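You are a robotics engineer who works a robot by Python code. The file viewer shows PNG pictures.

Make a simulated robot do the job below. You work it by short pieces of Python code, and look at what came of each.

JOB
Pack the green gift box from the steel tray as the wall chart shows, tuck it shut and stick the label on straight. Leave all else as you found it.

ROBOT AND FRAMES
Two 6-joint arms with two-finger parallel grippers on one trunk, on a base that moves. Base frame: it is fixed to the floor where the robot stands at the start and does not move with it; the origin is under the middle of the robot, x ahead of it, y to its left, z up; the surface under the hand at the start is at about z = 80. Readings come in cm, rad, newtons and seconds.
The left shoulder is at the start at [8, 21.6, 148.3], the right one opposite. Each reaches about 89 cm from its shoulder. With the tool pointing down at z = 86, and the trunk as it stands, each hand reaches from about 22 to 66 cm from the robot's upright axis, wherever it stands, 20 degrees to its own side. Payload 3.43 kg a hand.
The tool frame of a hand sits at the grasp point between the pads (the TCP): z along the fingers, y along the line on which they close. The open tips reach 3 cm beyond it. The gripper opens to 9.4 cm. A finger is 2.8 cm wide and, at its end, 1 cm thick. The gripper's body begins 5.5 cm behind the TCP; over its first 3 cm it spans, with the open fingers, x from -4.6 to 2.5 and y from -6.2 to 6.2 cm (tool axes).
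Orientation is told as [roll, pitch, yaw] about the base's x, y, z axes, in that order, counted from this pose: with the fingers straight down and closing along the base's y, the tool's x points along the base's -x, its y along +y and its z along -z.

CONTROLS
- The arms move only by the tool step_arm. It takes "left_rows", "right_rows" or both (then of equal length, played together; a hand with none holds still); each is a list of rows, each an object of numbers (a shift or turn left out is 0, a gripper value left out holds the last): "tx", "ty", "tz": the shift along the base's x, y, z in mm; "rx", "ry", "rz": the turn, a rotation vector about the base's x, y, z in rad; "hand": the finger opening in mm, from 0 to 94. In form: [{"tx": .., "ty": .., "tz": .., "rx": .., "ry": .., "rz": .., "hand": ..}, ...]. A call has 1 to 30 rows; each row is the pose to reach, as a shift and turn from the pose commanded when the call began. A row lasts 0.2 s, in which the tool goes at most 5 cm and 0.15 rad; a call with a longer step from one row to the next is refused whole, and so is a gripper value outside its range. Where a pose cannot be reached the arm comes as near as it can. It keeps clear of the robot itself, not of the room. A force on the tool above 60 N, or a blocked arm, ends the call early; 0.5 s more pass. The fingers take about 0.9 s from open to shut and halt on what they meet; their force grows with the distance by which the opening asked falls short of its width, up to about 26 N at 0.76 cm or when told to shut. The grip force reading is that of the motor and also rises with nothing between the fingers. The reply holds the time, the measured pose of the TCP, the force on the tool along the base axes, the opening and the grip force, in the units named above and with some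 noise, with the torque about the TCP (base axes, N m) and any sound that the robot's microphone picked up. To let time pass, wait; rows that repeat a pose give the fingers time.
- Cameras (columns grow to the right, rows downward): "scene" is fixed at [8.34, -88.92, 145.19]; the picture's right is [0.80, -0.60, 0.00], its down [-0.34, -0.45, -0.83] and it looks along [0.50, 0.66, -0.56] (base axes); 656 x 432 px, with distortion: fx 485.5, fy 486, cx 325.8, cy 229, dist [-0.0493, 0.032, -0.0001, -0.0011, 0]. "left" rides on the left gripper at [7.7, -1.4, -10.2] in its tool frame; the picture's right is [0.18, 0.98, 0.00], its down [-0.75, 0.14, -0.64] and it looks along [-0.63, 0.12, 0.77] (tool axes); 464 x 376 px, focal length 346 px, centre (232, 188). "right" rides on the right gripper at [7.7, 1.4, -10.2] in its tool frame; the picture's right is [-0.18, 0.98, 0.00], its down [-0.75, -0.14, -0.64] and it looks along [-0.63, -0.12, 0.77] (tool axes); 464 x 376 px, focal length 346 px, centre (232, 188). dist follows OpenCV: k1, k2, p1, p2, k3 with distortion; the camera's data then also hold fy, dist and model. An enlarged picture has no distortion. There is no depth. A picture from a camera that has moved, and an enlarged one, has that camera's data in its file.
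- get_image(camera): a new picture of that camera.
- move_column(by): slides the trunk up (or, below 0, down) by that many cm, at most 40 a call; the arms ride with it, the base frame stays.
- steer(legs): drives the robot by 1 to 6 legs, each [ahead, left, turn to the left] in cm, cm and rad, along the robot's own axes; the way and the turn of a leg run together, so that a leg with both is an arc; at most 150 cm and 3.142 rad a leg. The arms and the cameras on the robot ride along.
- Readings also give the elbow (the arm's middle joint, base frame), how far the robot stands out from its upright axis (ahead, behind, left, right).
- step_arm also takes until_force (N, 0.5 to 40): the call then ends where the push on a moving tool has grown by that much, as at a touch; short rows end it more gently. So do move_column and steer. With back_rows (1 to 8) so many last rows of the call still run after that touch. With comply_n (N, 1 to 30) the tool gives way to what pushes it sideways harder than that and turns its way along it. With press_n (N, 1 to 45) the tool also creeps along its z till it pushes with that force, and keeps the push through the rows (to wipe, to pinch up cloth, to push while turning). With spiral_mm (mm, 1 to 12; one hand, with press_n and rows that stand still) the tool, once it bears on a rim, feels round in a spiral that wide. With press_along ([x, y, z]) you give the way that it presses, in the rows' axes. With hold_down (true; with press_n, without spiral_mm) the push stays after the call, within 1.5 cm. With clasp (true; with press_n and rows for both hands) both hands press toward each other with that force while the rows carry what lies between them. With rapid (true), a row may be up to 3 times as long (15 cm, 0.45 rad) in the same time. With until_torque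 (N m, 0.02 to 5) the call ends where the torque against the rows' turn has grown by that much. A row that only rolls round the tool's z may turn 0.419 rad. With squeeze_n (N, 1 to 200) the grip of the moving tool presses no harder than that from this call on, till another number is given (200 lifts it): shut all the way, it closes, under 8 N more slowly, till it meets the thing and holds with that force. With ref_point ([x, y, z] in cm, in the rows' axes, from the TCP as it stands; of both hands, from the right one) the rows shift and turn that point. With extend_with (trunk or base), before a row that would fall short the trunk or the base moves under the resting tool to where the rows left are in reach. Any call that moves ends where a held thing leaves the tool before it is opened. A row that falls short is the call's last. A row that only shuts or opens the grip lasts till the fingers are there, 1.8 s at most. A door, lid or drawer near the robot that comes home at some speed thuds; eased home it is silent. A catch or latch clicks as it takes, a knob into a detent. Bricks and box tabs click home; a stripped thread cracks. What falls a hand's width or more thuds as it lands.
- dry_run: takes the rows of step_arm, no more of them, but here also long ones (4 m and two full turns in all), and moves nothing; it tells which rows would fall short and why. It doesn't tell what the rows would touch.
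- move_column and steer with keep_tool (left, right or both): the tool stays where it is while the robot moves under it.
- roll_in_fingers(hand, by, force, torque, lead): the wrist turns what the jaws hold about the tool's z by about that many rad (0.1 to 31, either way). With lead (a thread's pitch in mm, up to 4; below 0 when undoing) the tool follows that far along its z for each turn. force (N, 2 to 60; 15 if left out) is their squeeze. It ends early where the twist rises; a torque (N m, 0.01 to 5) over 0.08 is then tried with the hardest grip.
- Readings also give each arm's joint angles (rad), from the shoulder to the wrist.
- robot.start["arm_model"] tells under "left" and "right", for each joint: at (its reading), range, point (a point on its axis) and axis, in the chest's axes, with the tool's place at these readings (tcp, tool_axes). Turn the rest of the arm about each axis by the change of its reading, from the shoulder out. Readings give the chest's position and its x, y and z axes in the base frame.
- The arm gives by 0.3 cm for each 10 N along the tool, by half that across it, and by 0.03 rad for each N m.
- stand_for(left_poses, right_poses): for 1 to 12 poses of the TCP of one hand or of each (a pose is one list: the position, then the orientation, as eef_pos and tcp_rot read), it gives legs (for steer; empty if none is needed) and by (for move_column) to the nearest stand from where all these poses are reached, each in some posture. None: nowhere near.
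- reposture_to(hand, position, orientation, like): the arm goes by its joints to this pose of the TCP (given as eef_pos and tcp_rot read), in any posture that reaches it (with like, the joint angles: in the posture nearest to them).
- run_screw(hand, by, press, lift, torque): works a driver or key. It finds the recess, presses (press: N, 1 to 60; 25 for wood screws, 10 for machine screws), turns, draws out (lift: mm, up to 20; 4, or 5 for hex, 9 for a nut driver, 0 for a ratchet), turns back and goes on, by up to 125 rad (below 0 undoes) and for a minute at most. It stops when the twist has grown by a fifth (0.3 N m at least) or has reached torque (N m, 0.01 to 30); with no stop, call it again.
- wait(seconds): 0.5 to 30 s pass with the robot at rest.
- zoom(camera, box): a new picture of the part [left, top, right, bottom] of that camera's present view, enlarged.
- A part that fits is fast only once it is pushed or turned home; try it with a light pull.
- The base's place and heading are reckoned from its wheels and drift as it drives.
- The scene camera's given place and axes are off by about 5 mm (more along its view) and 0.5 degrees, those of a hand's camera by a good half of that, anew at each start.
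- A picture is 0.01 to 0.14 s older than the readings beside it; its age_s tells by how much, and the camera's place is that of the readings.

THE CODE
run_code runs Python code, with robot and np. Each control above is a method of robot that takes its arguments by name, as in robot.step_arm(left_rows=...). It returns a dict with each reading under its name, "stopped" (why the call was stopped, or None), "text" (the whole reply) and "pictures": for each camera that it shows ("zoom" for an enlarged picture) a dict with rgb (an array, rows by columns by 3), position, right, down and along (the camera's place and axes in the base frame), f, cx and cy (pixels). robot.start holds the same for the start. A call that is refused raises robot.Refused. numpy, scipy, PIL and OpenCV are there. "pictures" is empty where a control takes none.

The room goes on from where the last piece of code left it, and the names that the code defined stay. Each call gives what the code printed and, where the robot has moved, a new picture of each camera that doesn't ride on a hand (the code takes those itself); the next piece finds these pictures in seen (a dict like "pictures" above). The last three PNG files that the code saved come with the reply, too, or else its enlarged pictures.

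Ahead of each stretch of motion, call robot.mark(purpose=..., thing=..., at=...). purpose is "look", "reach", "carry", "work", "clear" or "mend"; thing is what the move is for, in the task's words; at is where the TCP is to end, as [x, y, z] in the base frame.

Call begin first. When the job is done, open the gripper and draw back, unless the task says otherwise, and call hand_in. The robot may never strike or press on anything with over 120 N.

Request:
begin()

```text
The code runs in /workdir/runs/start0.
time_s: 0.0
left_eef_pos: [51.8, -6.12, 104.04]
left_tcp_rot: [0.0, 0.002, -0.002]
left_contact_force: [0.9, -0.5, 0.2]
left_torque: [-0.04, 0.0, -0.03]
left_opening: 9.4
left_grasp_force: 0.0
left_joint angles: [-0.564, 0.497, 0.0, 1.395, 0.0, -1.89, 0.564]
left_elbow: [25.49, 10.27, 118.17]
right_eef_pos: [34.04, -41.47, 101.42]
right_tcp_rot: [0.0, -0.002, -0.001]
right_contact_force: [-0.2, -0.8, -0.4]
right_torque: [0.02, 0.02, 0.01]
right_opening: 9.39
right_grasp_force: 0.1
right_joint angles: [0.653, -0.037, 0.0, 2.044, 0.002, -2.004, -0.651]
right_elbow: [9.96, -23.19, 111.8]
trunk travel left (down, up): [-81.4, 2.6]
robot x, y, heading: [0.26, -0.21, 0.005]
stands out: [57.1, 33.2, 31.2, 47.6]
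chest position: [0.06, 0.02, 148.24]
chest axes: [[1.0, 0.0, -0.0002], [0.0, 1.0, 0.0001], [0.0002, -0.0001, 1.0]]
at 0 s; pictures: scene
```

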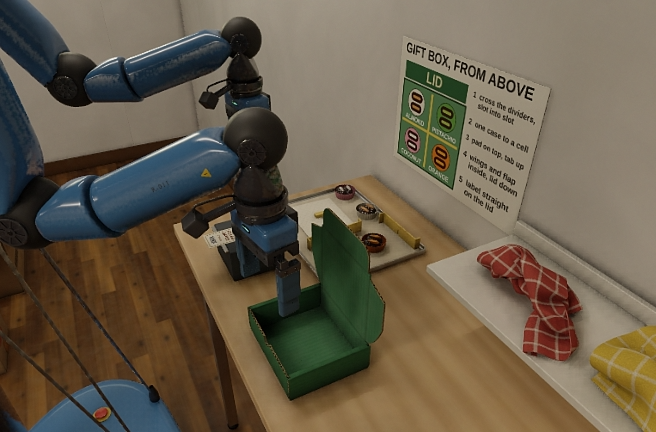

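```python
from PIL import Image
import cv2, json
print(robot.start.keys())
def save(p,name,scale=1):
    im=Image.fromarray(p['rgb'])
    if scale!=1: im=im.resize((int(im.width*scale),int(im.height*scale)),Image.LANCZOS)
    im.save(name)
r=robot.zoom(camera='scene',box=[385,25,565,235]); save(r['pictures']['zoom'],'chart.png')
print({k:v for k,v in r['pictures']['zoom'].items() if k!='rgb'}, r['pictures']['zoom']['rgb'].shape)
L0=robot.get_image(camera='left')['pictures']['left']; save(L0,'l.png',2)
R0=robot.get_image(camera='right')['pictures']['right']; save(R0,'r.png',2)
print({k:v for k,v in L0.items() if k!='rgb'})
print({k:v for k,v in R0.items() if k!='rgb'})
print(robot.start['arm_model'])
```

```text
dict_keys(['stopped', 'text', 'time_s', 'left_eef_pos', 'left_tcp_rot', 'left_contact_force', 'left_torque', 'left_opening', 'left_grasp_force', 'left_joint angles', 'left_elbow', 'right_eef_pos', 'right_tcp_rot', 'right_contact_force', 'right_torque', 'right_opening', 'right_grasp_force', 'right_joint angles', 'right_elbow', 'trunk travel left (down, up)', 'robot x, y, heading', 'stands out', 'chest position', 'chest axes', 'pictures', 'arm_model'])
{'position': array([  8.34, -88.92, 145.19]), 'right': array([ 0.7968, -0.6042,  0.    ]), 'down': array([-0.3396, -0.4478, -0.8271]), 'along': array([ 0.4998,  0.6591, -0.562 ]), 'f': 995.7, 'cx': 17.4, 'cy': 424.9, 'age_s': 0.034} (437, 656, 3)
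{'position': array([ 44.08,  -7.74, 114.32]), 'right': array([-1.845e-01,  9.828e-01, -7.000e-04]), 'down': array([0.7539, 0.1419, 0.6415]), 'along': array([ 0.6306,  0.1178, -0.7671]), 'f': 345.8, 'cx': 232.0, 'cy': 188.0, 'age_s': 0.026}
{'position': array([ 26.34, -40.  , 111.5 ]), 'right': array([1.868e-01, 9.824e-01, 1.000e-04]), 'down': array([ 0.7519, -0.143 ,  0.6436]), 'along': array([ 0.6323, -0.1202, -0.7654]), 'f': 345.8, 'cx': 232.0, 'cy': 188.0, 'age_s': 0.045}
{'left': {'at': [-0.56392, 0.49707, 0.0, 1.39382, 0.0, -1.89089, 0.56374], 'range': [[-1.8675, 1.8675], [-1.15192, 2.16421], [0.0, 0.0], [0.03491, 2.56563], [-2.86234, 2.86234], [-2.00713, 2.00713], [-3.00197, 3.00197]], 'point': [[7.97, 21.58, 10.21], [7.97, 21.58, 0.02], [12.36, 18.81, -9.54], [25.34, 10.6, -30.07], [34.47, 4.82, -30.38], [51.8, -6.13, -23.58], [51.8, -6.13, -30.58]], 'axis': [[-0.0002, 0.0001, 1.0], [-0.5344, -0.8452, 0.0], [0.0, 0.0, 0.0], [-0.5344, -0.8452, 0.0], [-0.8022, 0.5073, -0.3148], [-0.5344, -0.8452, -0.0001], [-0.0002, 0.0, 1.0]], 'slides': [False, False, False, False, False, False, False], 'tcp': [51.8, -6.13, -44.08], 'tool_axes': [[-1.0, 0.0, -0.0002], [0.0, 1.0, 0.0], [0.0002, 0.0, -1.0]]}, 'right': {'at': [0.65258, -0.03718, 0.0, 2.04308, 0.00175, -2.00416, -0.65014], 'range': [[-1.8675, 1.8675], [-1.15192, 2.16421], [0.0, 0.0], [0.03491, 2.56563], [-2.86234, 2.86234], [-2.00713, 2.00713], [-3.00197, 3.00197]], 'point': [[7.97, -21.55, 10.21], [7.97, -21.55, 0.02], [7.65, -21.3, -10.84], [9.85, -22.98, -36.33], [18.41, -29.52, -35.4], [33.96, -41.41, -26.29], [33.98, -41.41, -33.29]], 'axis': [[0.0002, -0.0001, -1.0], [-0.6072, -0.7945, 0.0], [0.0, 0.0, 0.0], [-0.6072, -0.7945, 0.0], [0.7204, -0.5506, 0.4218], [-0.6067, -0.795, -0.0016], [0.0026, 0.0, -1.0]], 'slides':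 [False, False, False, False, False, False, False], 'tcp': [34.02, -41.41, -46.79], 'tool_axes': [[-1.0, 0.0017, -0.0026], [0.0017, 1.0, 0.0], [0.0026, 0.0, -1.0]]}}
at 0 s; pictures: chart.png, l.png, r.png
```

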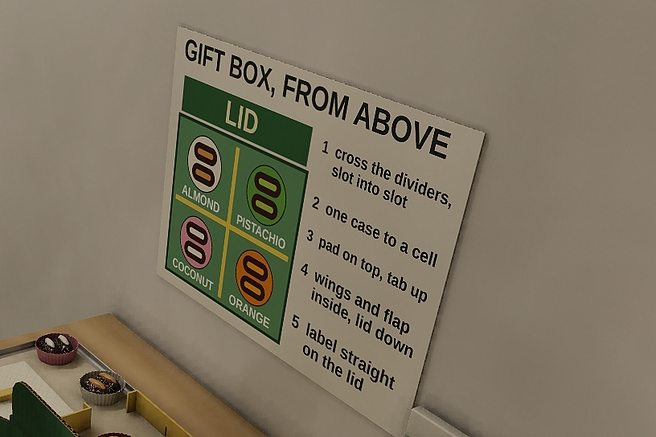

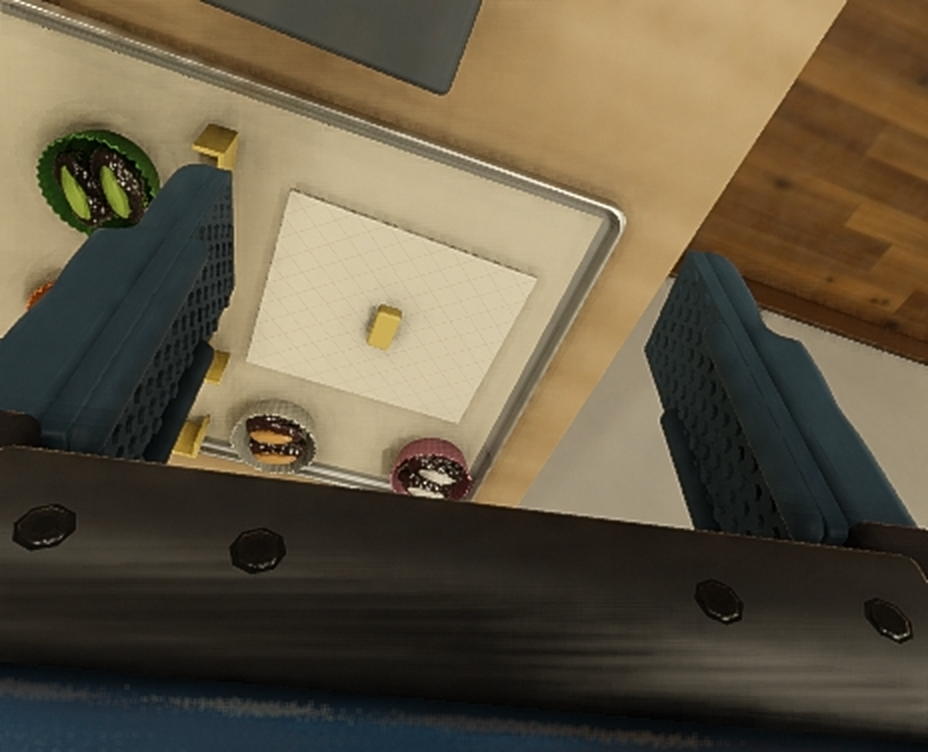

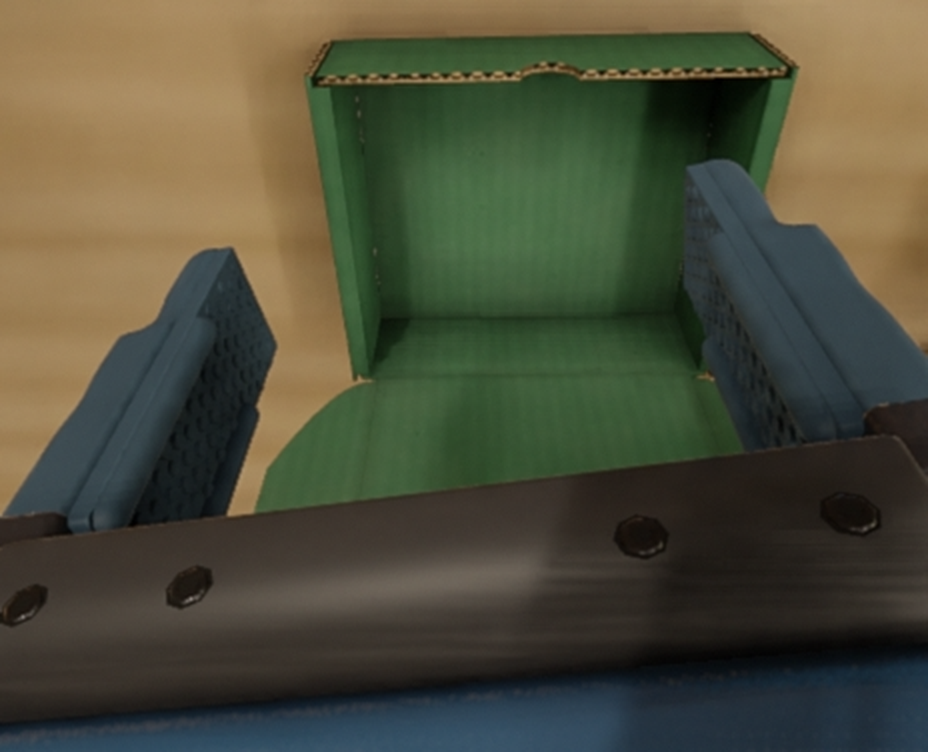

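```python
Z={}
def zoom(cam,box,name,scale=1):
    p=robot.zoom(camera=cam,box=list(box))['pictures']['zoom']; save(p,name+'.png',scale); Z[name]=p; return p
zoom('scene',[225,195,410,405],'box',2)
zoom('scene',[285,170,435,280],'tray',1.6)
zoom('scene',[170,195,290,295],'lab',1.6)
for k in Z: print(k,Z[k]['rgb'].shape,Z[k]['f'],Z[k]['cx'],Z[k]['cy'])
```

```text
box (437, 656, 3) 1005.1 344.9 70.3
tray (437, 656, 3) 1925.9 191.4 234.5
lab (437, 656, 3) 2114.7 746.8 148.5
at 0 s; pictures: box.png, tray.png, lab.png
```

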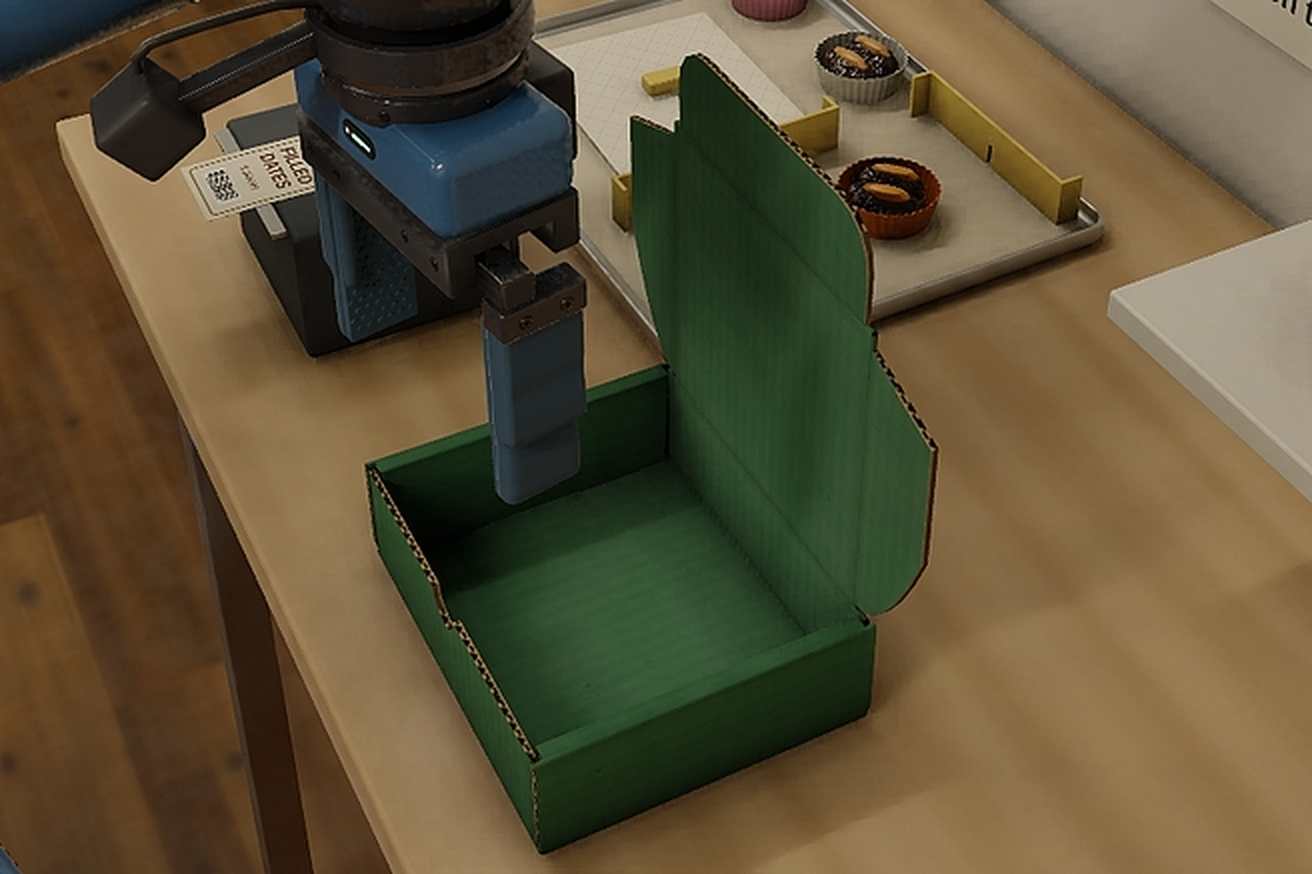

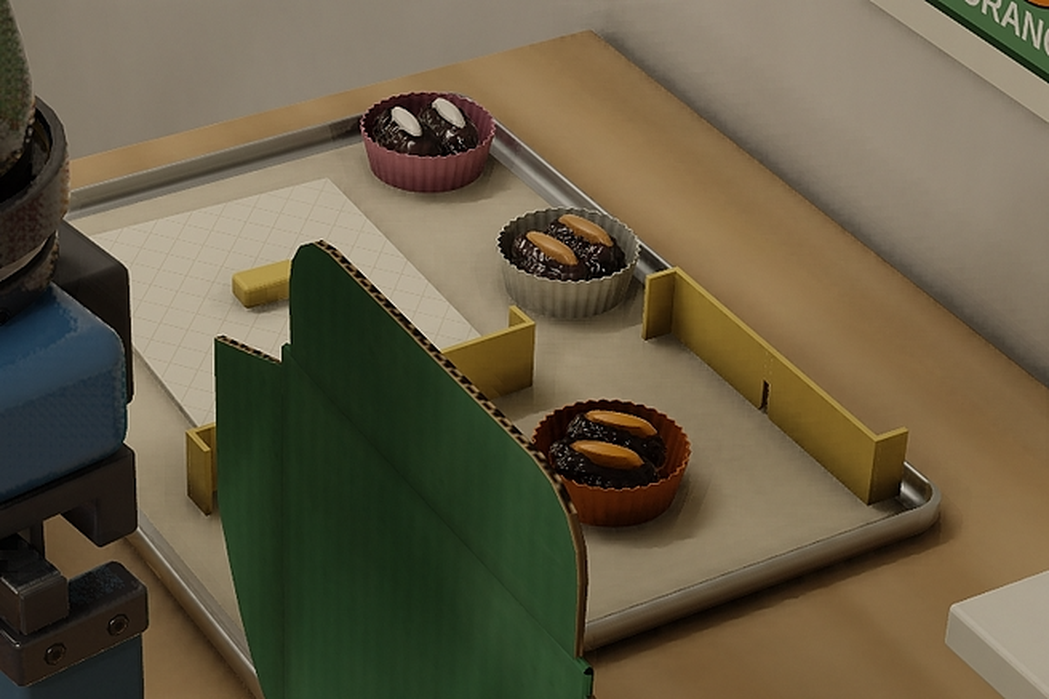

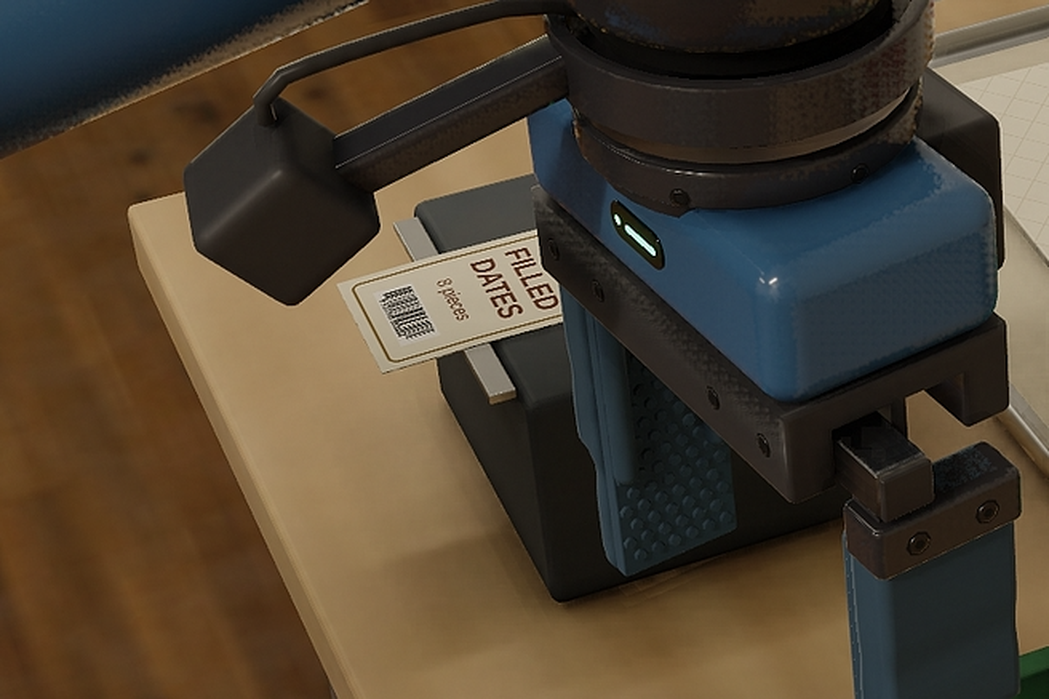

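```python
from scipy.spatial.transform import Rotation as Rot
def ray(p,u,v):
    if 'dist' in p and p.get('dist') is not None and np.any(np.array(p['dist'])!=0):
        K=np.array([[p['f'],0,p['cx']],[0,p.get('fy',p['f']),p['cy']],[0,0,1]])
        x,y=cv2.undistortPoints(np.array([[[u,v]]],float),K,np.array(p['dist'],float))[0,0]
    else:
        x=(u-p['cx'])/p['f']; y=(v-p['cy'])/p['f']
    d=np.array(p['along'])+x*np.array(p['right'])+y*np.array(p['down'])
    return np.array(p['position'],float),d/np.linalg.norm(d)
def onz(p,u,v,z,s=1):
    o,d=ray(p,(u+.5)/s-.5,(v+.5)/s-.5); return o+d*(z-o[2])/d[2]
def proj(p,X,s=1):
    X=np.array(X,float)-p['position']; z=X@p['along']
    x=X@p['right']/z; y=X@p['down']/z
    if 'dist' in p and p.get('dist') is not None:
        k1,k2,p1,p2,k3=p['dist']; r2=x*x+y*y; k=1+k1*r2+k2*r2*r2+k3*r2**3
        x,y=x*k+2*p1*x*y+p2*(r2+2*x*x), y*k+p1*(r2+2*y*y)+2*p2*x*y
    return np.stack([(p['cx']+p['f']*x+.5)*s-.5,(p['cy']+p.get('fy',p['f'])*y+.5)*s-.5],-1)
def tri(*obs):
    A=np.zeros((3,3)); b=np.zeros(3); rs=[]
    for p,u,v,s in obs:
        o,d=ray(p,(u+.5)/s-.5,(v+.5)/s-.5); M=np.eye(3)-np.outer(d,d); A+=M; b+=M@o; rs.append((o,M))
    X=np.linalg.solve(A,b); return X.round(2),[round(float(np.linalg.norm(M@(X-o))),2) for o,M in rs]
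np.set_printoptions(precision=2,suppress=True)
S0=robot.start['pictures']['scene']; print({k:v for k,v in S0.items() if k!='rgb'})
zoom('right',[140,0,420,227],'rz',2.5)
zoom('left',[0,40,160,170],'lz1',2)
zoom('left',[70,130,270,260],'lz2',2.5)
for k in Z: print(k,Z[k]['rgb'].shape,Z[k]['f'],Z[k]['cx'],Z[k]['cy'])
```

```text
{'position': array([  8.34, -88.92, 145.19]), 'right': array([ 0.8, -0.6,  0. ]), 'down': array([-0.34, -0.45, -0.83]), 'along': array([ 0.5 ,  0.66, -0.56]), 'f': 485.5, 'cx': 325.8, 'cy': 229.0, 'fy': 486.0, 'dist': array([-0.05,  0.03, -0.  , -0.  ,  0.  ]), 'model': 'radial', 'age_s': 0.034}
box (437, 656, 3) 1005.1 344.9 70.3
tray (437, 656, 3) 1925.9 191.4 234.5
lab (437, 656, 3) 2114.7 746.8 148.5
rz (376, 464, 3) 572.8 152.5 311.4
lz1 (376, 464, 3) 1000.3 671.0 428.1
lz2 (376, 464, 3) 802.3 375.8 171.8
at 0 s; pictures: rz.png, lz1.png, lz2.png
```

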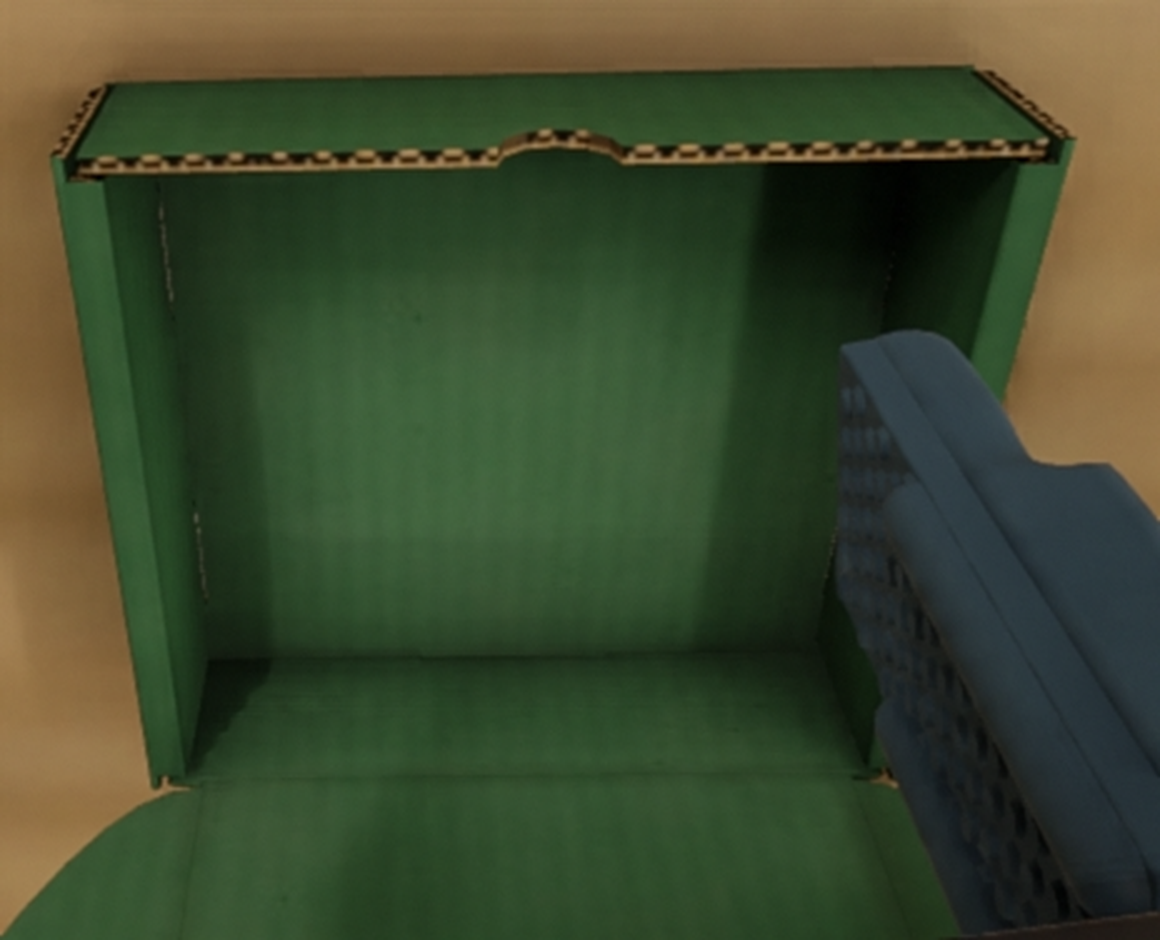

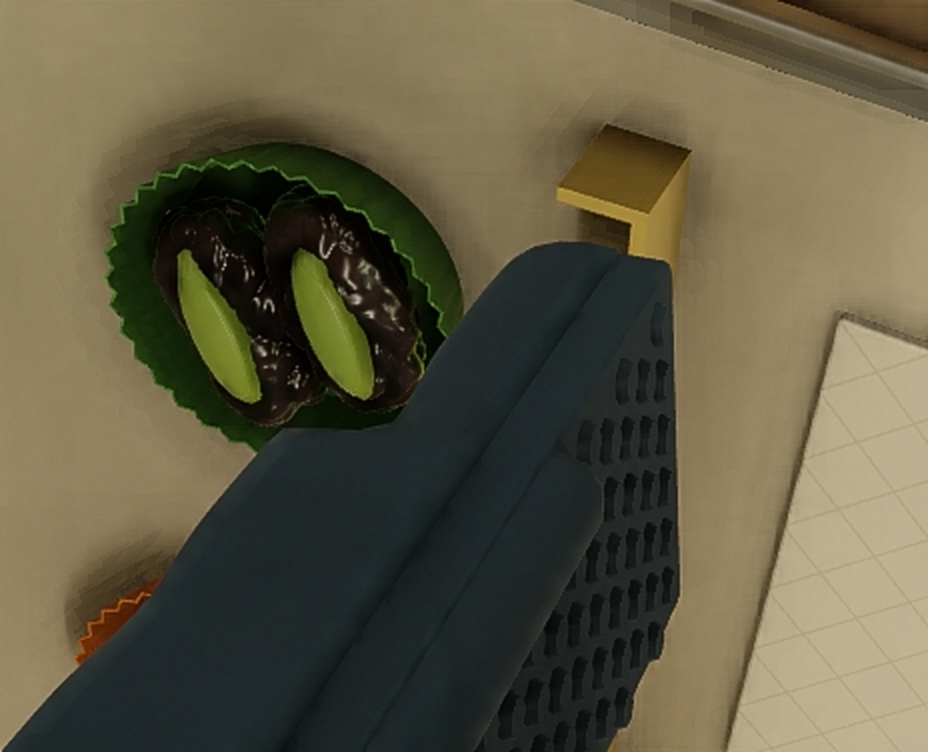

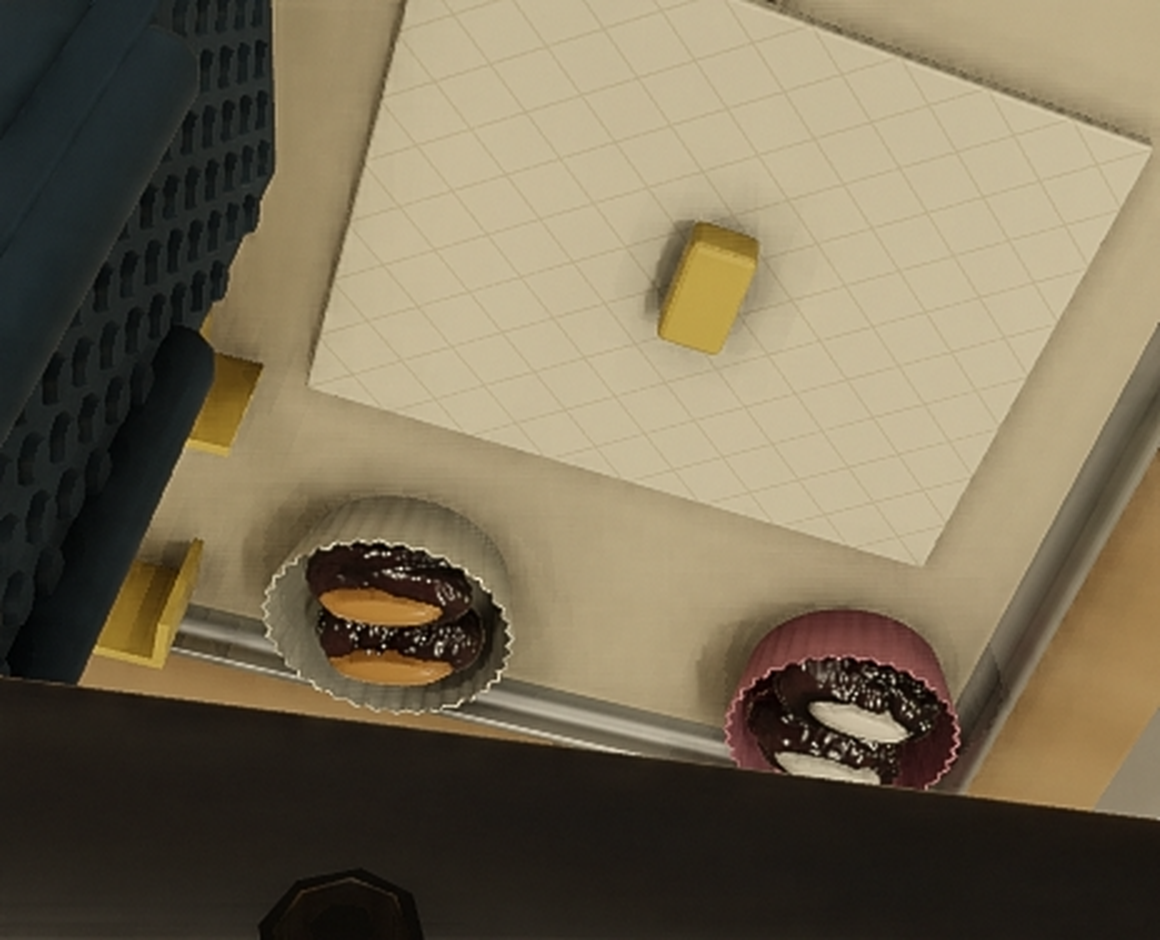

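```python
B=Z['box'];RZ=Z['rz'];T=Z['tray'];L2=Z['lz2'];L1=Z['lz1'];LB=Z['lab']
for n,a,b in [('FRbot',(543,853),(95,86)),('FRtop',(537,768),(52,156)),('FLtop',(365,466),(1076,138)),('BRtop',(875,625),(151,786)),('floorBL',(668,457),(820,650)),('notch',(449,624),(562,133))]:
    print(n,tri((B,*a,2),(RZ,*b,2.5)))
for n,a,b in [('padfarleft',(329,178),(921,566)),('divA far foot top',(512,306),(226,455)),('divB left corner top',(677,267),(163,667)),('divB foot top tip',(646,279),(199,540)),('almond2',(586,230),(390,668)),('almond1',(551,248),(381,606)),('coco1',(406,121),(860,723))]:
    print(n,tri((T,*a,1.6),(L2,*b,2.5)))
for z in (80,):
    for n,a in [('FRbot',(543,853)),('BRbot',(868,714)),('FLbot',(378,552)),('disp',(313,357)),('tablecorner',(57,122))]: print(n,onz(B,*a,z,2))
```

```text
FRbot (array([ 33.02, -47.26,  79.82]), [0.11, 0.11])
FRtop (array([ 32.96, -47.25,  84.78]), [0.07, 0.07])
FLtop (array([ 36.04, -29.27,  84.59]), [0.16, 0.16])
BRtop (array([ 47.27, -49.69,  85.03]), [0.08, 0.08])
floorBL (array([ 49.82, -32.68,  80.01]), [0.23, 0.23])
notch (array([ 34.67, -38.18,  83.35]), [0.1, 0.1])
padfarleft (array([75.38, -2.29, 80.83]), [0.24, 0.24])
divA far foot top (array([ 72.57, -17.09,  83.3 ]), [0.26, 0.26])
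divB left corner top (array([ 79.28, -18.75,  83.27]), [0.23, 0.23])
divB foot top tip (array([ 77.44, -18.33,  82.33]), [0.7, 0.7])
almond2 (array([ 79.05, -13.89,  82.64]), [0.24, 0.24])
almond1 (array([ 77.07, -14.11,  82.65]), [0.24, 0.24])
coco1 (array([78.72, -3.12, 82.78]), [0.26, 0.26])
FRbot [ 32.83 -47.38  80.  ]
BRbot [ 47.03 -49.85  80.  ]
FLbot [ 35.68 -29.94  80.  ]
disp [ 39.77 -16.36  80.  ]
tablecorner [37.99 11.51 80.  ]
at 0 s; pictures: none, as the robot has not moved
```

```python
from PIL import ImageDraw
def ortho(p,z,x0,x1,y0,y1,ppc=20,grid=2,name=None):
    # x up, y left
    H=int((x1-x0)*ppc); W=int((y1-y0)*ppc)
    xs=x1-(np.arange(H)+.5)/ppc; ys=y1-(np.arange(W)+.5)/ppc
    X=np.stack(np.broadcast_arrays(xs[:,None],ys[None,:],z),-1).astype(float)
    uv=proj(p,X).astype(np.float32)
    im=cv2.remap(p['rgb'],uv[...,0],uv[...,1],cv2.INTER_CUBIC)
    im=Image.fromarray(im); d=ImageDraw.Draw(im,'RGBA')
    if grid:
        for x in np.arange(np.ceil(x0/grid)*grid,x1,grid):
            r=(x1-x)*ppc; d.line([0,r,W,r],fill=(0,255,255,60)); d.text((2,r),'%g'%x,fill=(255,255,0,255))
        for y in np.arange(np.ceil(y0/grid)*grid,y1,grid):
            c=(y1-y)*ppc; d.line([c,0,c,H],fill=(0,255,255,60)); d.text((c,2),'%g'%y,fill=(255,255,0,255))
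    if name: im.save(name)
    return im
ortho(S0,80,20,95,-70,20,12,5,'o1.png')
ortho(L0,80.4,45,88,-36,8,22,2,'o2.png')
ortho(T,80.4,52,88,-38,8,22,2,'o3.png')
```

```text
at 0 s; pictures: o1.png, o2.png, o3.png
```

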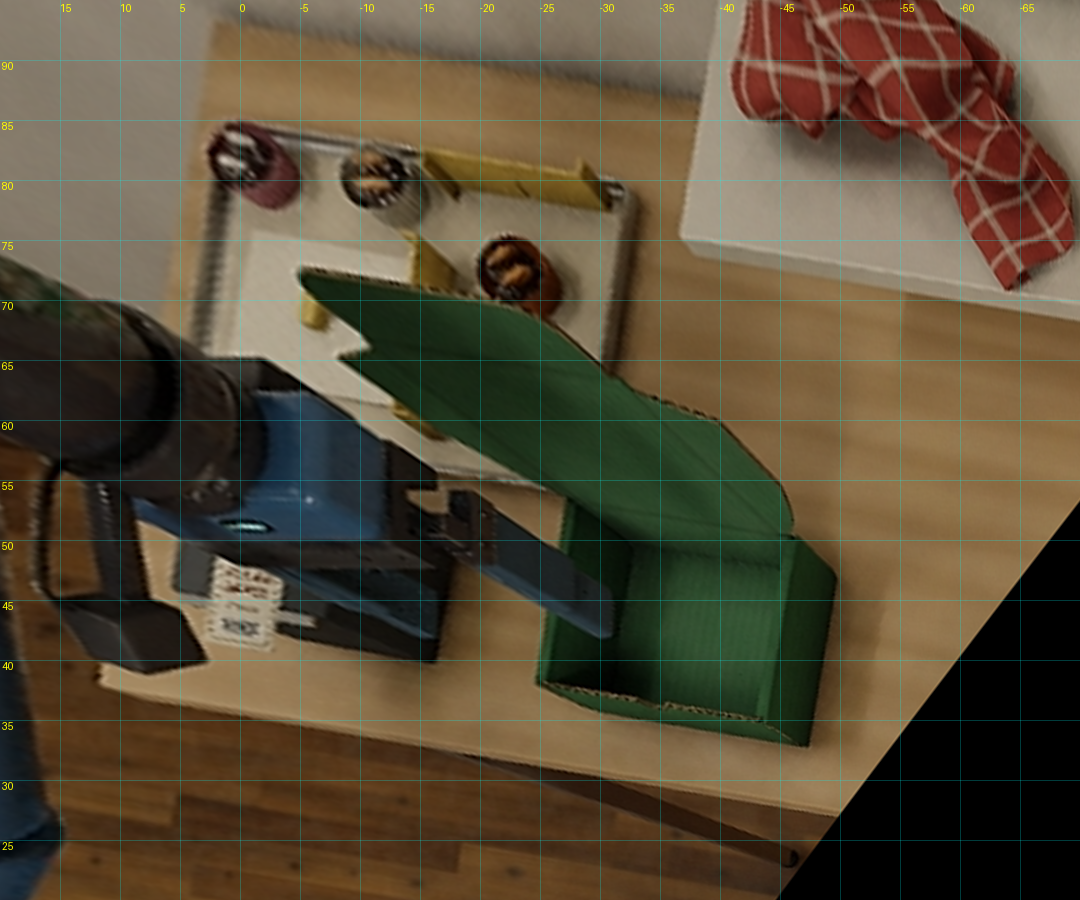

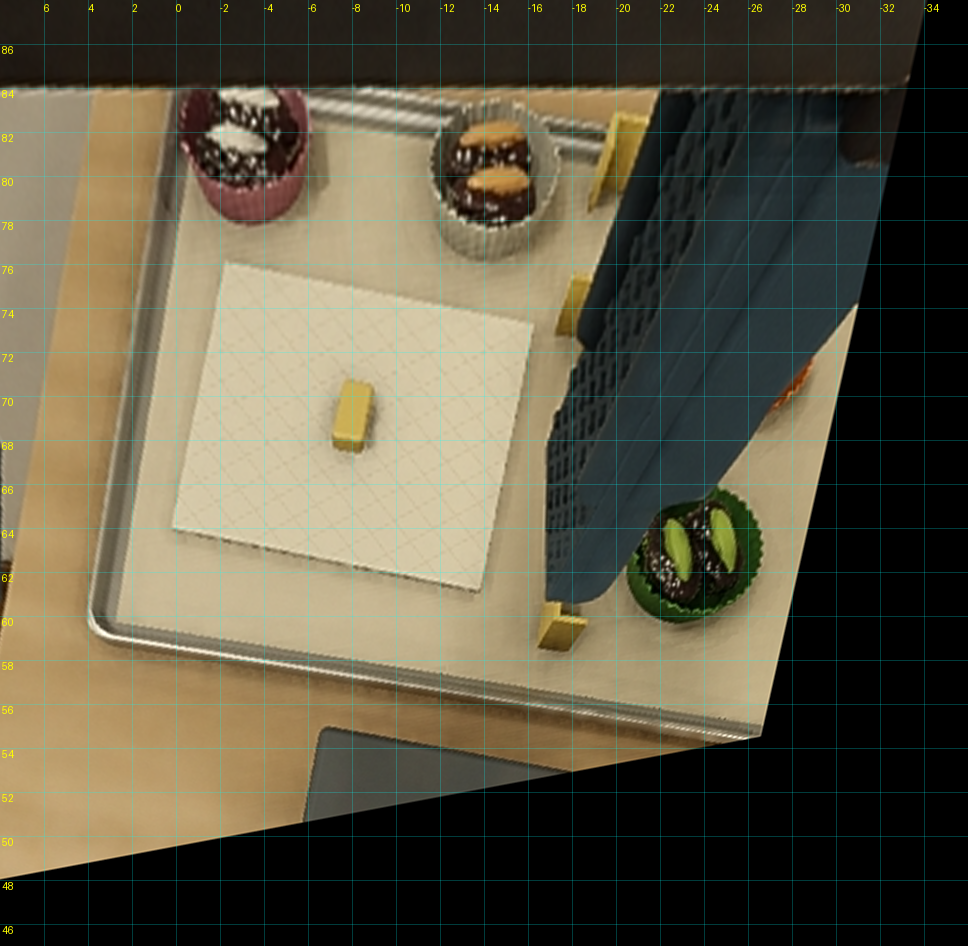

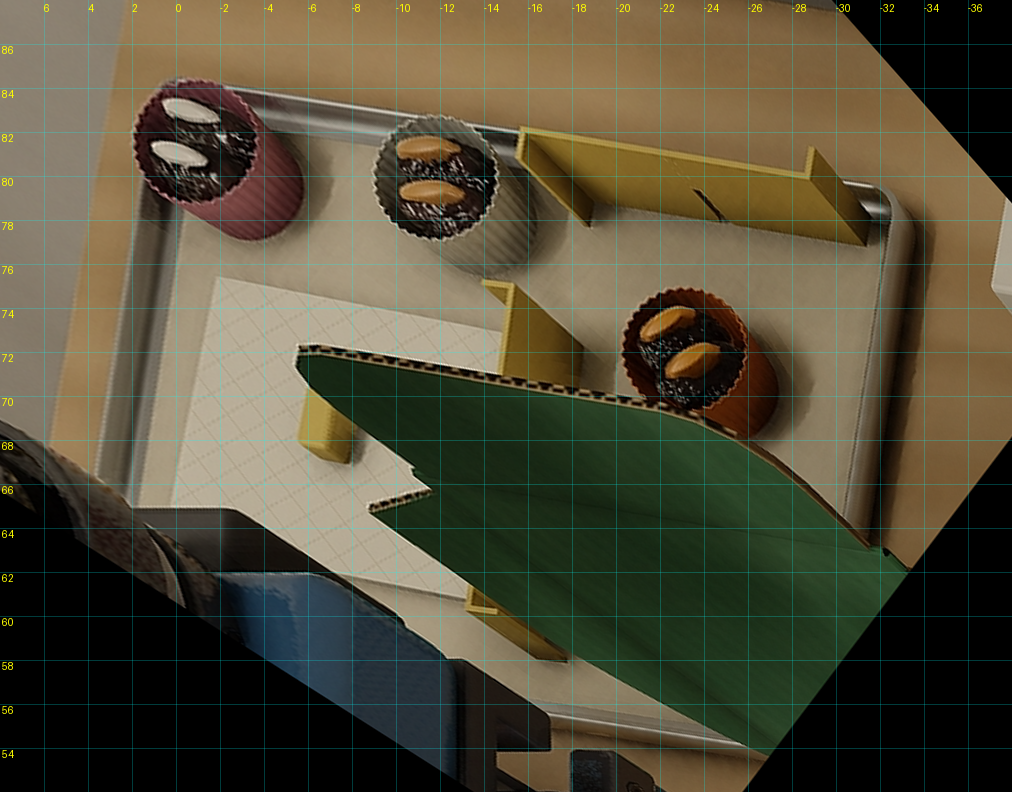

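```python
from scipy.optimize import least_squares
AM=robot.start['arm_model']
R0m=np.array([[-1,0,0],[0,1,0],[0,0,-1.]])
def rpy2R(rpy): return Rot.from_euler('xyz',rpy).as_matrix()@R0m
def R2rpy(R): return Rot.from_matrix(R@R0m.T).as_euler('xyz')
def fk(h,q,full=False):
    m=AM[h]; R=np.eye(3); t=np.zeros(3); pts=[]
    for i in range(7):
        pt=np.array(m['point'][i]); pts.append(R@pt+t)
        ax=np.array(m['axis'][i])
        if np.linalg.norm(ax)<.5: continue
        Ri=Rot.from_rotvec(ax/np.linalg.norm(ax)*(q[i]-m['at'][i])).as_matrix()
        t=t+R@(pt-Ri@pt); R=R@Ri
    P=R@np.array(m['tcp'])+t; Rt=R@np.array(m['tool_axes']).T
    return (P,Rt,pts) if full else (P,Rt)
IDX=[0,1,3,4,5,6]
def ik(h,P,R,chest,head=0,q0=None):
    Rc=Rot.from_euler('z',head).as_matrix(); Pc=Rc.T@(np.array(P)-chest); Rl=Rc.T@R
    rg=np.array(AM[h]['range'])[IDX]; q0=np.array(AM[h]['at'] if q0 is None else q0,float)
    def f(x):
        q=np.zeros(7); q[IDX]=x; p,r=fk(h,q)
        return np.r_[p-Pc,20*Rot.from_matrix(r@Rl.T).as_rotvec()]
    s=least_squares(f,np.clip(q0[IDX],rg[:,0]+1e-3,rg[:,1]-1e-3),bounds=(rg[:,0],rg[:,1]),max_nfev=60)
    q=np.zeros(7); q[IDX]=s.x
    return q,np.linalg.norm(s.fun),np.min(np.minimum(s.x-rg[:,0],rg[:,1]-s.x))
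print(fk('right',robot.start['right_joint angles']))
# lid geometry from the scene
for n,a in [('wingR tip',(935,445)),('lid R top',(875,335)),('lid L top',(678,122)),('wingL tip',(632,118))]:
    o,d=ray(B,a[0]/2,a[1]/2); print(n,o,d)
yaw=-0.17
poses=[[79.5,-3.3,84,0,0,yaw],[78,-25,84,0,0,yaw-1.57],[65,-17.5,84,0,0,yaw],[38,-43,84,0,0,yaw],[45,-36,84,0,0,yaw],[41.6,-39.7,84,0,0,yaw+1.57]]
print(robot.stand_for(right_poses=poses))
zoom('scene',[0,200,330,432],'base',1.6)
```

```text
(array([ 34.03, -41.43, -46.76]), array([[-1.,  0.,  0.],
       [ 0.,  1., -0.],
       [-0., -0., -1.]]))
wingR tip [  8.34 -88.92 145.19] [ 0.54  0.51 -0.67]
lid R top [  8.34 -88.92 145.19] [ 0.54  0.56 -0.64]
lid L top [  8.34 -88.92 145.19] [ 0.5   0.67 -0.55]
wingL tip [  8.34 -88.92 145.19] [ 0.48  0.68 -0.55]
{'stopped': None, 'text': 'legs: [[7.5, 0.0, 0.0], [0.0, 0.0, 0.524]]\nby: -10.0', 'legs': [[7.5, 0.0, 0.0], [0.0, 0.0, 0.524]], 'by': -10.0, 'pictures': {}}
at 0 s; pictures: scene, base.png
```

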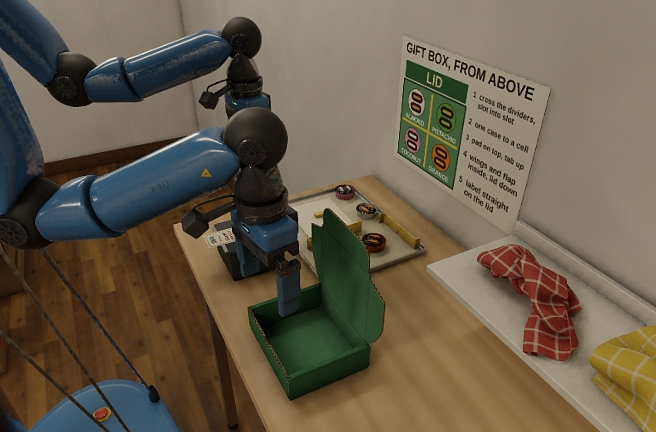

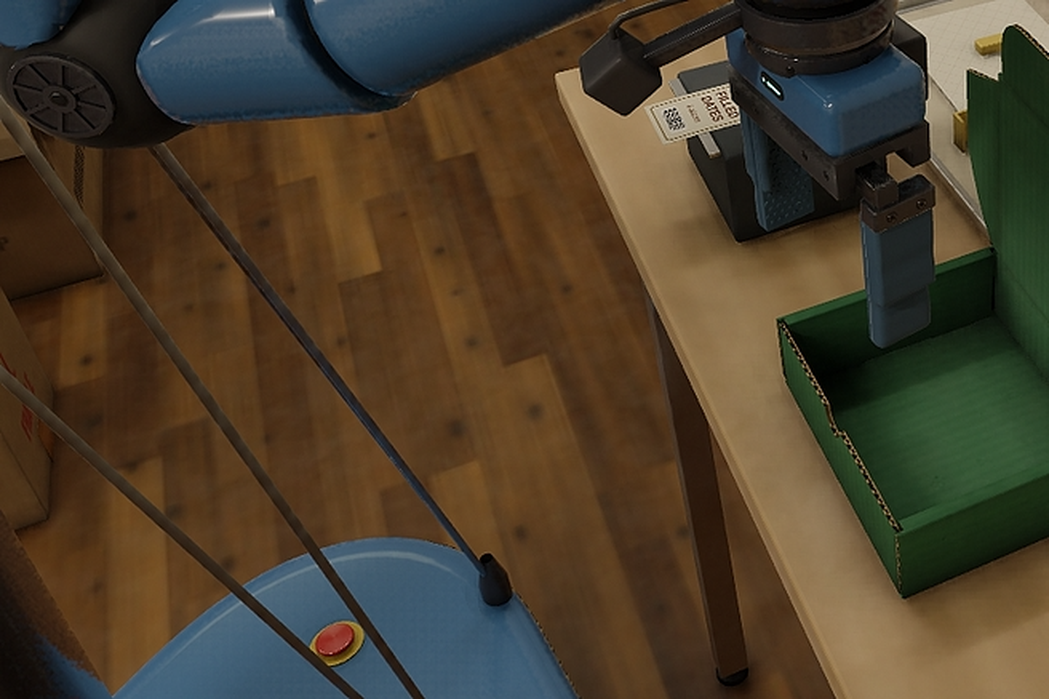

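```python
BY=np.radians(-9.7); BC=np.array([41.66,-39.48,0])
def Rz(a): return Rot.from_euler('z',a).as_matrix()
def tob(X): return Rz(-BY)@(np.array(X,float)-BC)
def frb(X): return Rz(BY)@np.array(X,float)+BC
def onplane(p,u,v,s,axis,val):
    o,d=ray(p,(u+.5)/s-.5,(v+.5)/s-.5); ob=tob(o); db=Rz(-BY)@d
    return ob+db*(val-ob[axis])/db[axis]
for n,a in [('inFR',(104,180)),('inFL',(1018,165)),('inBR',(186,778)),('inBL',(872,768)),('front in R',(78,178)),('front out R',(78,160)),('front in L',(1046,160)),('outFR',(52,156)),('outFL',(1076,138)),('outBR',(151,786)),('crease R',(200,782)),('crease L',(853,775))]:
    print(n,tob(onz(RZ,*a,84.8,2.5)))
for n,a in [('floor BR',(207,660)),('floor BL',(820,650)),('floor R f',(158,190))]: print(n,tob(onz(RZ,*a,80.1,2.5)))
for n,a,y in [('lid R hinge',(858,603),-7.9),('lid R top',(876,345),-7.9),('flap R',(868,240),-7.9),('lid L top',(676,128),7.9),('lid L hinge',(672,368),7.9),('flapL',(683,70),7.9)]:
    print(n,onplane(B,*a,2,1,y))
BS=Z['base']
print('leg',onz(BS,733,680,0,1.6))
for z in (20,25,30,35): print(z,'rod foot',onz(BS,497,600,z,1.6),'estop',onz(BS,337,640,z,1.6),'edge',onz(BS,578,697,z,1.6),onz(BS,390,538,z,1.6),onz(BS,115,695,z,1.6))
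for z in (87,88,89,90,91,92): print(z,[onz(LB,*a,z,1.6) for a in [(337,284),(382,374),(527,402),(415,205)]])
print(onz(LB,558,601,80,1.6),onz(LB,440,385,80,1.6))
```

```text
inFR [-6.76 -8.26 84.8 ]
inFL [-6.72  8.14 84.8 ]
inBR [ 7.31 -8.28 84.8 ]
inBL [ 7.3   8.35 84.8 ]
front in R [-6.81 -8.72 84.8 ]
front out R [-7.12 -8.67 84.8 ]
front in L [-6.8   8.62 84.8 ]
outFR [-7.19 -9.12 84.8 ]
outFL [-7.16  9.05 84.8 ]
outBR [ 7.54 -9.16 84.8 ]
crease R [ 7.44 -7.95 84.8 ]
crease L [ 7.51  7.94 84.8 ]
floor BR [ 7.13 -8.19 80.1 ]
floor BL [ 7.11  8.16 80.1 ]
floor R f [-5.09 -8.05 80.1 ]
lid R hinge [ 7.16 -7.9  85.05]
lid R top [ 7.19 -7.9  98.37]
flap R [  6.56  -7.9  103.32]
lid L top [ 7.18  7.9  98.4 ]
lid L hinge [ 6.92  7.9  85.36]
flapL [  7.52   7.9  101.16]
leg [41.66  6.22  0.  ]
20 rod foot [22.29 15.61 20.  ] estop [ 7.99 20.66 20.  ] edge [24.45  0.43 20.  ] [16.1  29.93 20.  ] [-10.65  27.31  20.  ]
25 rod foot [21.73 11.44 25.  ] estop [ 8.   16.29 25.  ] edge [23.81 -3.14 25.  ] [15.79 25.18 25.  ] [-9.89 22.67 25.  ]
30 rod foot [21.18  7.26 30.  ] estop [ 8.02 11.91 30.  ] edge [23.16 -6.7  30.  ] [15.48 20.43 30.  ] [-9.13 18.03 30.  ]
35 rod foot [20.62  3.09 35.  ] estop [ 8.03  7.53 35.  ] edge [ 22.52 -10.27  35.  ] [15.17 15.69 35.  ] [-8.37 13.38 35.  ]
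87 [array([38.09, -7.08, 87.  ]), array([ 37.14, -12.06,  87.  ]), array([ 39.84, -15.79,  87.  ]), array([41.89, -4.59, 87.  ])]
88 [array([37.58, -8.49, 88.  ]), array([ 36.65, -13.38,  88.  ]), array([ 39.3 , -17.05,  88.  ]), array([41.31, -6.04, 88.  ])]
89 [array([37.07, -9.89, 89.  ]), array([ 36.15, -14.7 ,  89.  ]), array([ 38.76, -18.3 ,  89.  ]), array([40.74, -7.49, 89.  ])]
90 [array([ 36.56, -11.3 ,  90.  ]), array([ 35.66, -16.02,  90.  ]), array([ 38.22, -19.56,  90.  ]), array([40.16, -8.94, 90.  ])]
91 [array([ 36.04, -12.71,  91.  ]), array([ 35.16, -17.34,  91.  ]), array([ 37.68, -20.82,  91.  ]), array([ 39.58, -10.39,  91.  ])]
92 [array([ 35.53, -14.11,  92.  ]), array([ 34.67, -18.66,  92.  ]), array([ 37.14, -22.07,  92.  ]), array([ 39.01, -11.84,  92.  ])]
[ 39.73 -16.31  80.  ] [41.83 -4.48 80.  ]
at 0 s; pictures: none, as the robot has not moved
```

```python
def ori(yaw,tilt=0,roll=0):
    # yaw about z; tilt>0: fingers point ahead (wrist toward the camera side)
    return Rz(yaw)@Rot.from_euler('y',-tilt).as_matrix()@Rot.from_euler('x',roll).as_matrix()@R0m
D=np.radians
print(ori(0,D(15))[:,2])
P={'Ag':([65.3,-17.6,84.5],ori(D(-9))),'Aup':([62,-17.6,97],ori(D(-9))),
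 'Ap+':(frb([0,0,84.3]),ori(BY+D(90))),'Ap-':(frb([0,0,84.3]),ori(BY-D(90))),'Ap-up':(frb([-1,0,97]),ori(BY-D(90))),
 'Bg':([78.1,-25.1,84.5],ori(D(-100))),'Bp':(frb([0,0,84.3]),ori(BY)),'Bpup':(frb([-1,0,97]),ori(BY)),
 'coco':([78.9,-3.4,84],ori(D(-15),D(15))),'alm':([77.5,-14,84],ori(D(-3),D(15))),'pis':([61,-22.6,84],ori(D(-70),D(15))),
 'FR':(frb([-3.8,-4,84]),ori(BY,D(15))),'FRup':(frb([-3.8,-4,95]),ori(BY,D(15))),'FL':(frb([-3.8,4,84]),ori(BY,D(15))),'FLup':(frb([-3.8,4,95]),ori(BY,D(15))),'mid':([48,-19,98],ori(D(-30)))}
for bx,by,hd,cz in [(10,0,0,138),(10,0,0,133),(10,0,0,128),(10,0,.2,135),(10,0,.2,140),(12,0,0,135),(8,0,0.3,138)]:
    out=[]
    for n,(p,R) in P.items():
        q,e,m=ik('right',p,R,np.array([bx,by,cz]),hd,[0,.5,0,1.4,0,-1.8,0])
        out.append('%s:%.1f/%.2f'%(n,e,m))
    print((bx,by,hd,cz),' '.join(out))
```

```text
[ 0.26  0.   -0.97]
(10, 0, 0, 138) Ag:0.0/0.32 Aup:1.8/0.00 Ap+:0.0/0.22 Ap-:0.0/0.22 Ap-up:3.1/0.00 Bg:0.2/0.18 Bp:0.0/0.22 Bpup:3.1/0.00 coco:0.0/0.28 alm:0.0/0.78 pis:0.0/0.36 FR:0.0/0.46 FRup:0.0/0.10 FL:0.0/0.43 FLup:0.0/0.12 mid:3.7/0.00
(10, 0, 0, 133) Ag:0.0/0.17 Aup:4.6/0.00 Ap+:0.0/0.06 Ap-:0.0/0.06 Ap-up:5.8/0.00 Bg:0.0/0.50 Bp:0.0/0.06 Bpup:5.8/0.00 coco:0.0/0.71 alm:0.0/0.60 pis:0.0/0.21 FR:0.0/0.30 FRup:1.2/0.00 FL:0.0/0.28 FLup:0.3/0.00 mid:6.3/0.00
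(10, 0, 0, 128) Ag:0.0/0.03 Aup:7.2/0.00 Ap+:1.7/0.00 Ap-:1.7/0.00 Ap-up:8.4/0.00 Bg:0.0/0.32 Bp:1.7/0.00 Bpup:8.4/0.00 coco:0.0/0.54 alm:0.0/0.45 pis:0.0/0.07 FR:0.0/0.13 FRup:3.8/0.00 FL:0.0/0.15 FLup:4.4/0.00 mid:9.0/0.00
(10, 0, 0.2, 135) Ag:0.0/0.18 Aup:4.2/0.00 Ap+:0.0/0.13 Ap-:0.0/0.13 Ap-up:4.6/0.00 Bg:0.0/0.42 Bp:0.0/0.13 Bpup:4.6/0.00 coco:0.0/0.62 alm:0.0/0.57 pis:0.0/0.25 FR:0.0/0.33 FRup:0.7/0.00 FL:0.0/0.32 FLup:0.0/0.02 mid:5.0/0.00
(10, 0, 0.2, 140) Ag:0.0/0.33 Aup:1.5/0.00 Ap+:0.0/0.29 Ap-:0.0/0.29 Ap-up:2.0/0.00 Bg:0.0/0.61 Bp:0.0/0.29 Bpup:2.0/0.00 coco:0.0/0.77 alm:0.0/0.74 pis:0.0/0.40 FR:0.0/0.48 FRup:0.0/0.13 FL:0.0/0.47 FLup:0.0/0.14 mid:2.4/0.00
(12, 0, 0, 135) Ag:0.0/0.20 Aup:3.9/0.00 Ap+:0.0/0.13 Ap-:0.0/0.13 Ap-up:4.6/0.00 Bg:0.0/0.49 Bp:0.0/0.13 Bpup:4.6/0.00 coco:0.0/0.70 alm:0.0/0.62 pis:0.0/0.26 FR:0.0/0.36 FRup:0.3/0.00 FL:0.0/0.31 FLup:0.0/0.02 mid:5.2/0.00
(8, 0, 0.3, 138) Ag:0.0/0.27 Aup:2.6/0.00 Ap+:0.0/0.22 Ap-:0.0/0.22 Ap-up:3.1/0.00 Bg:0.0/0.54 Bp:0.0/0.22 Bpup:3.1/0.00 coco:0.0/0.72 alm:0.0/0.67 pis:0.0/0.35 FR:0.0/0.40 FRup:0.0/0.05 FL:0.0/0.43 FLup:0.0/0.12 mid:3.5/0.00
at 0 s; pictures: none, as the robot has not moved
```

```python
p=zoom('scene',[372,205,432,255],'dB',2)
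print(p['f'])
p=zoom('scene',[240,265,380,402],'bx2',2)
print(onz(S0,600,431,80),onz(S0,266,431,80))
```

```text
4233.0
[ 66.57 -80.23  80.  ] [ 26.9  -49.72  80.  ]
at 0 s; pictures: dB.png, bx2.png
```

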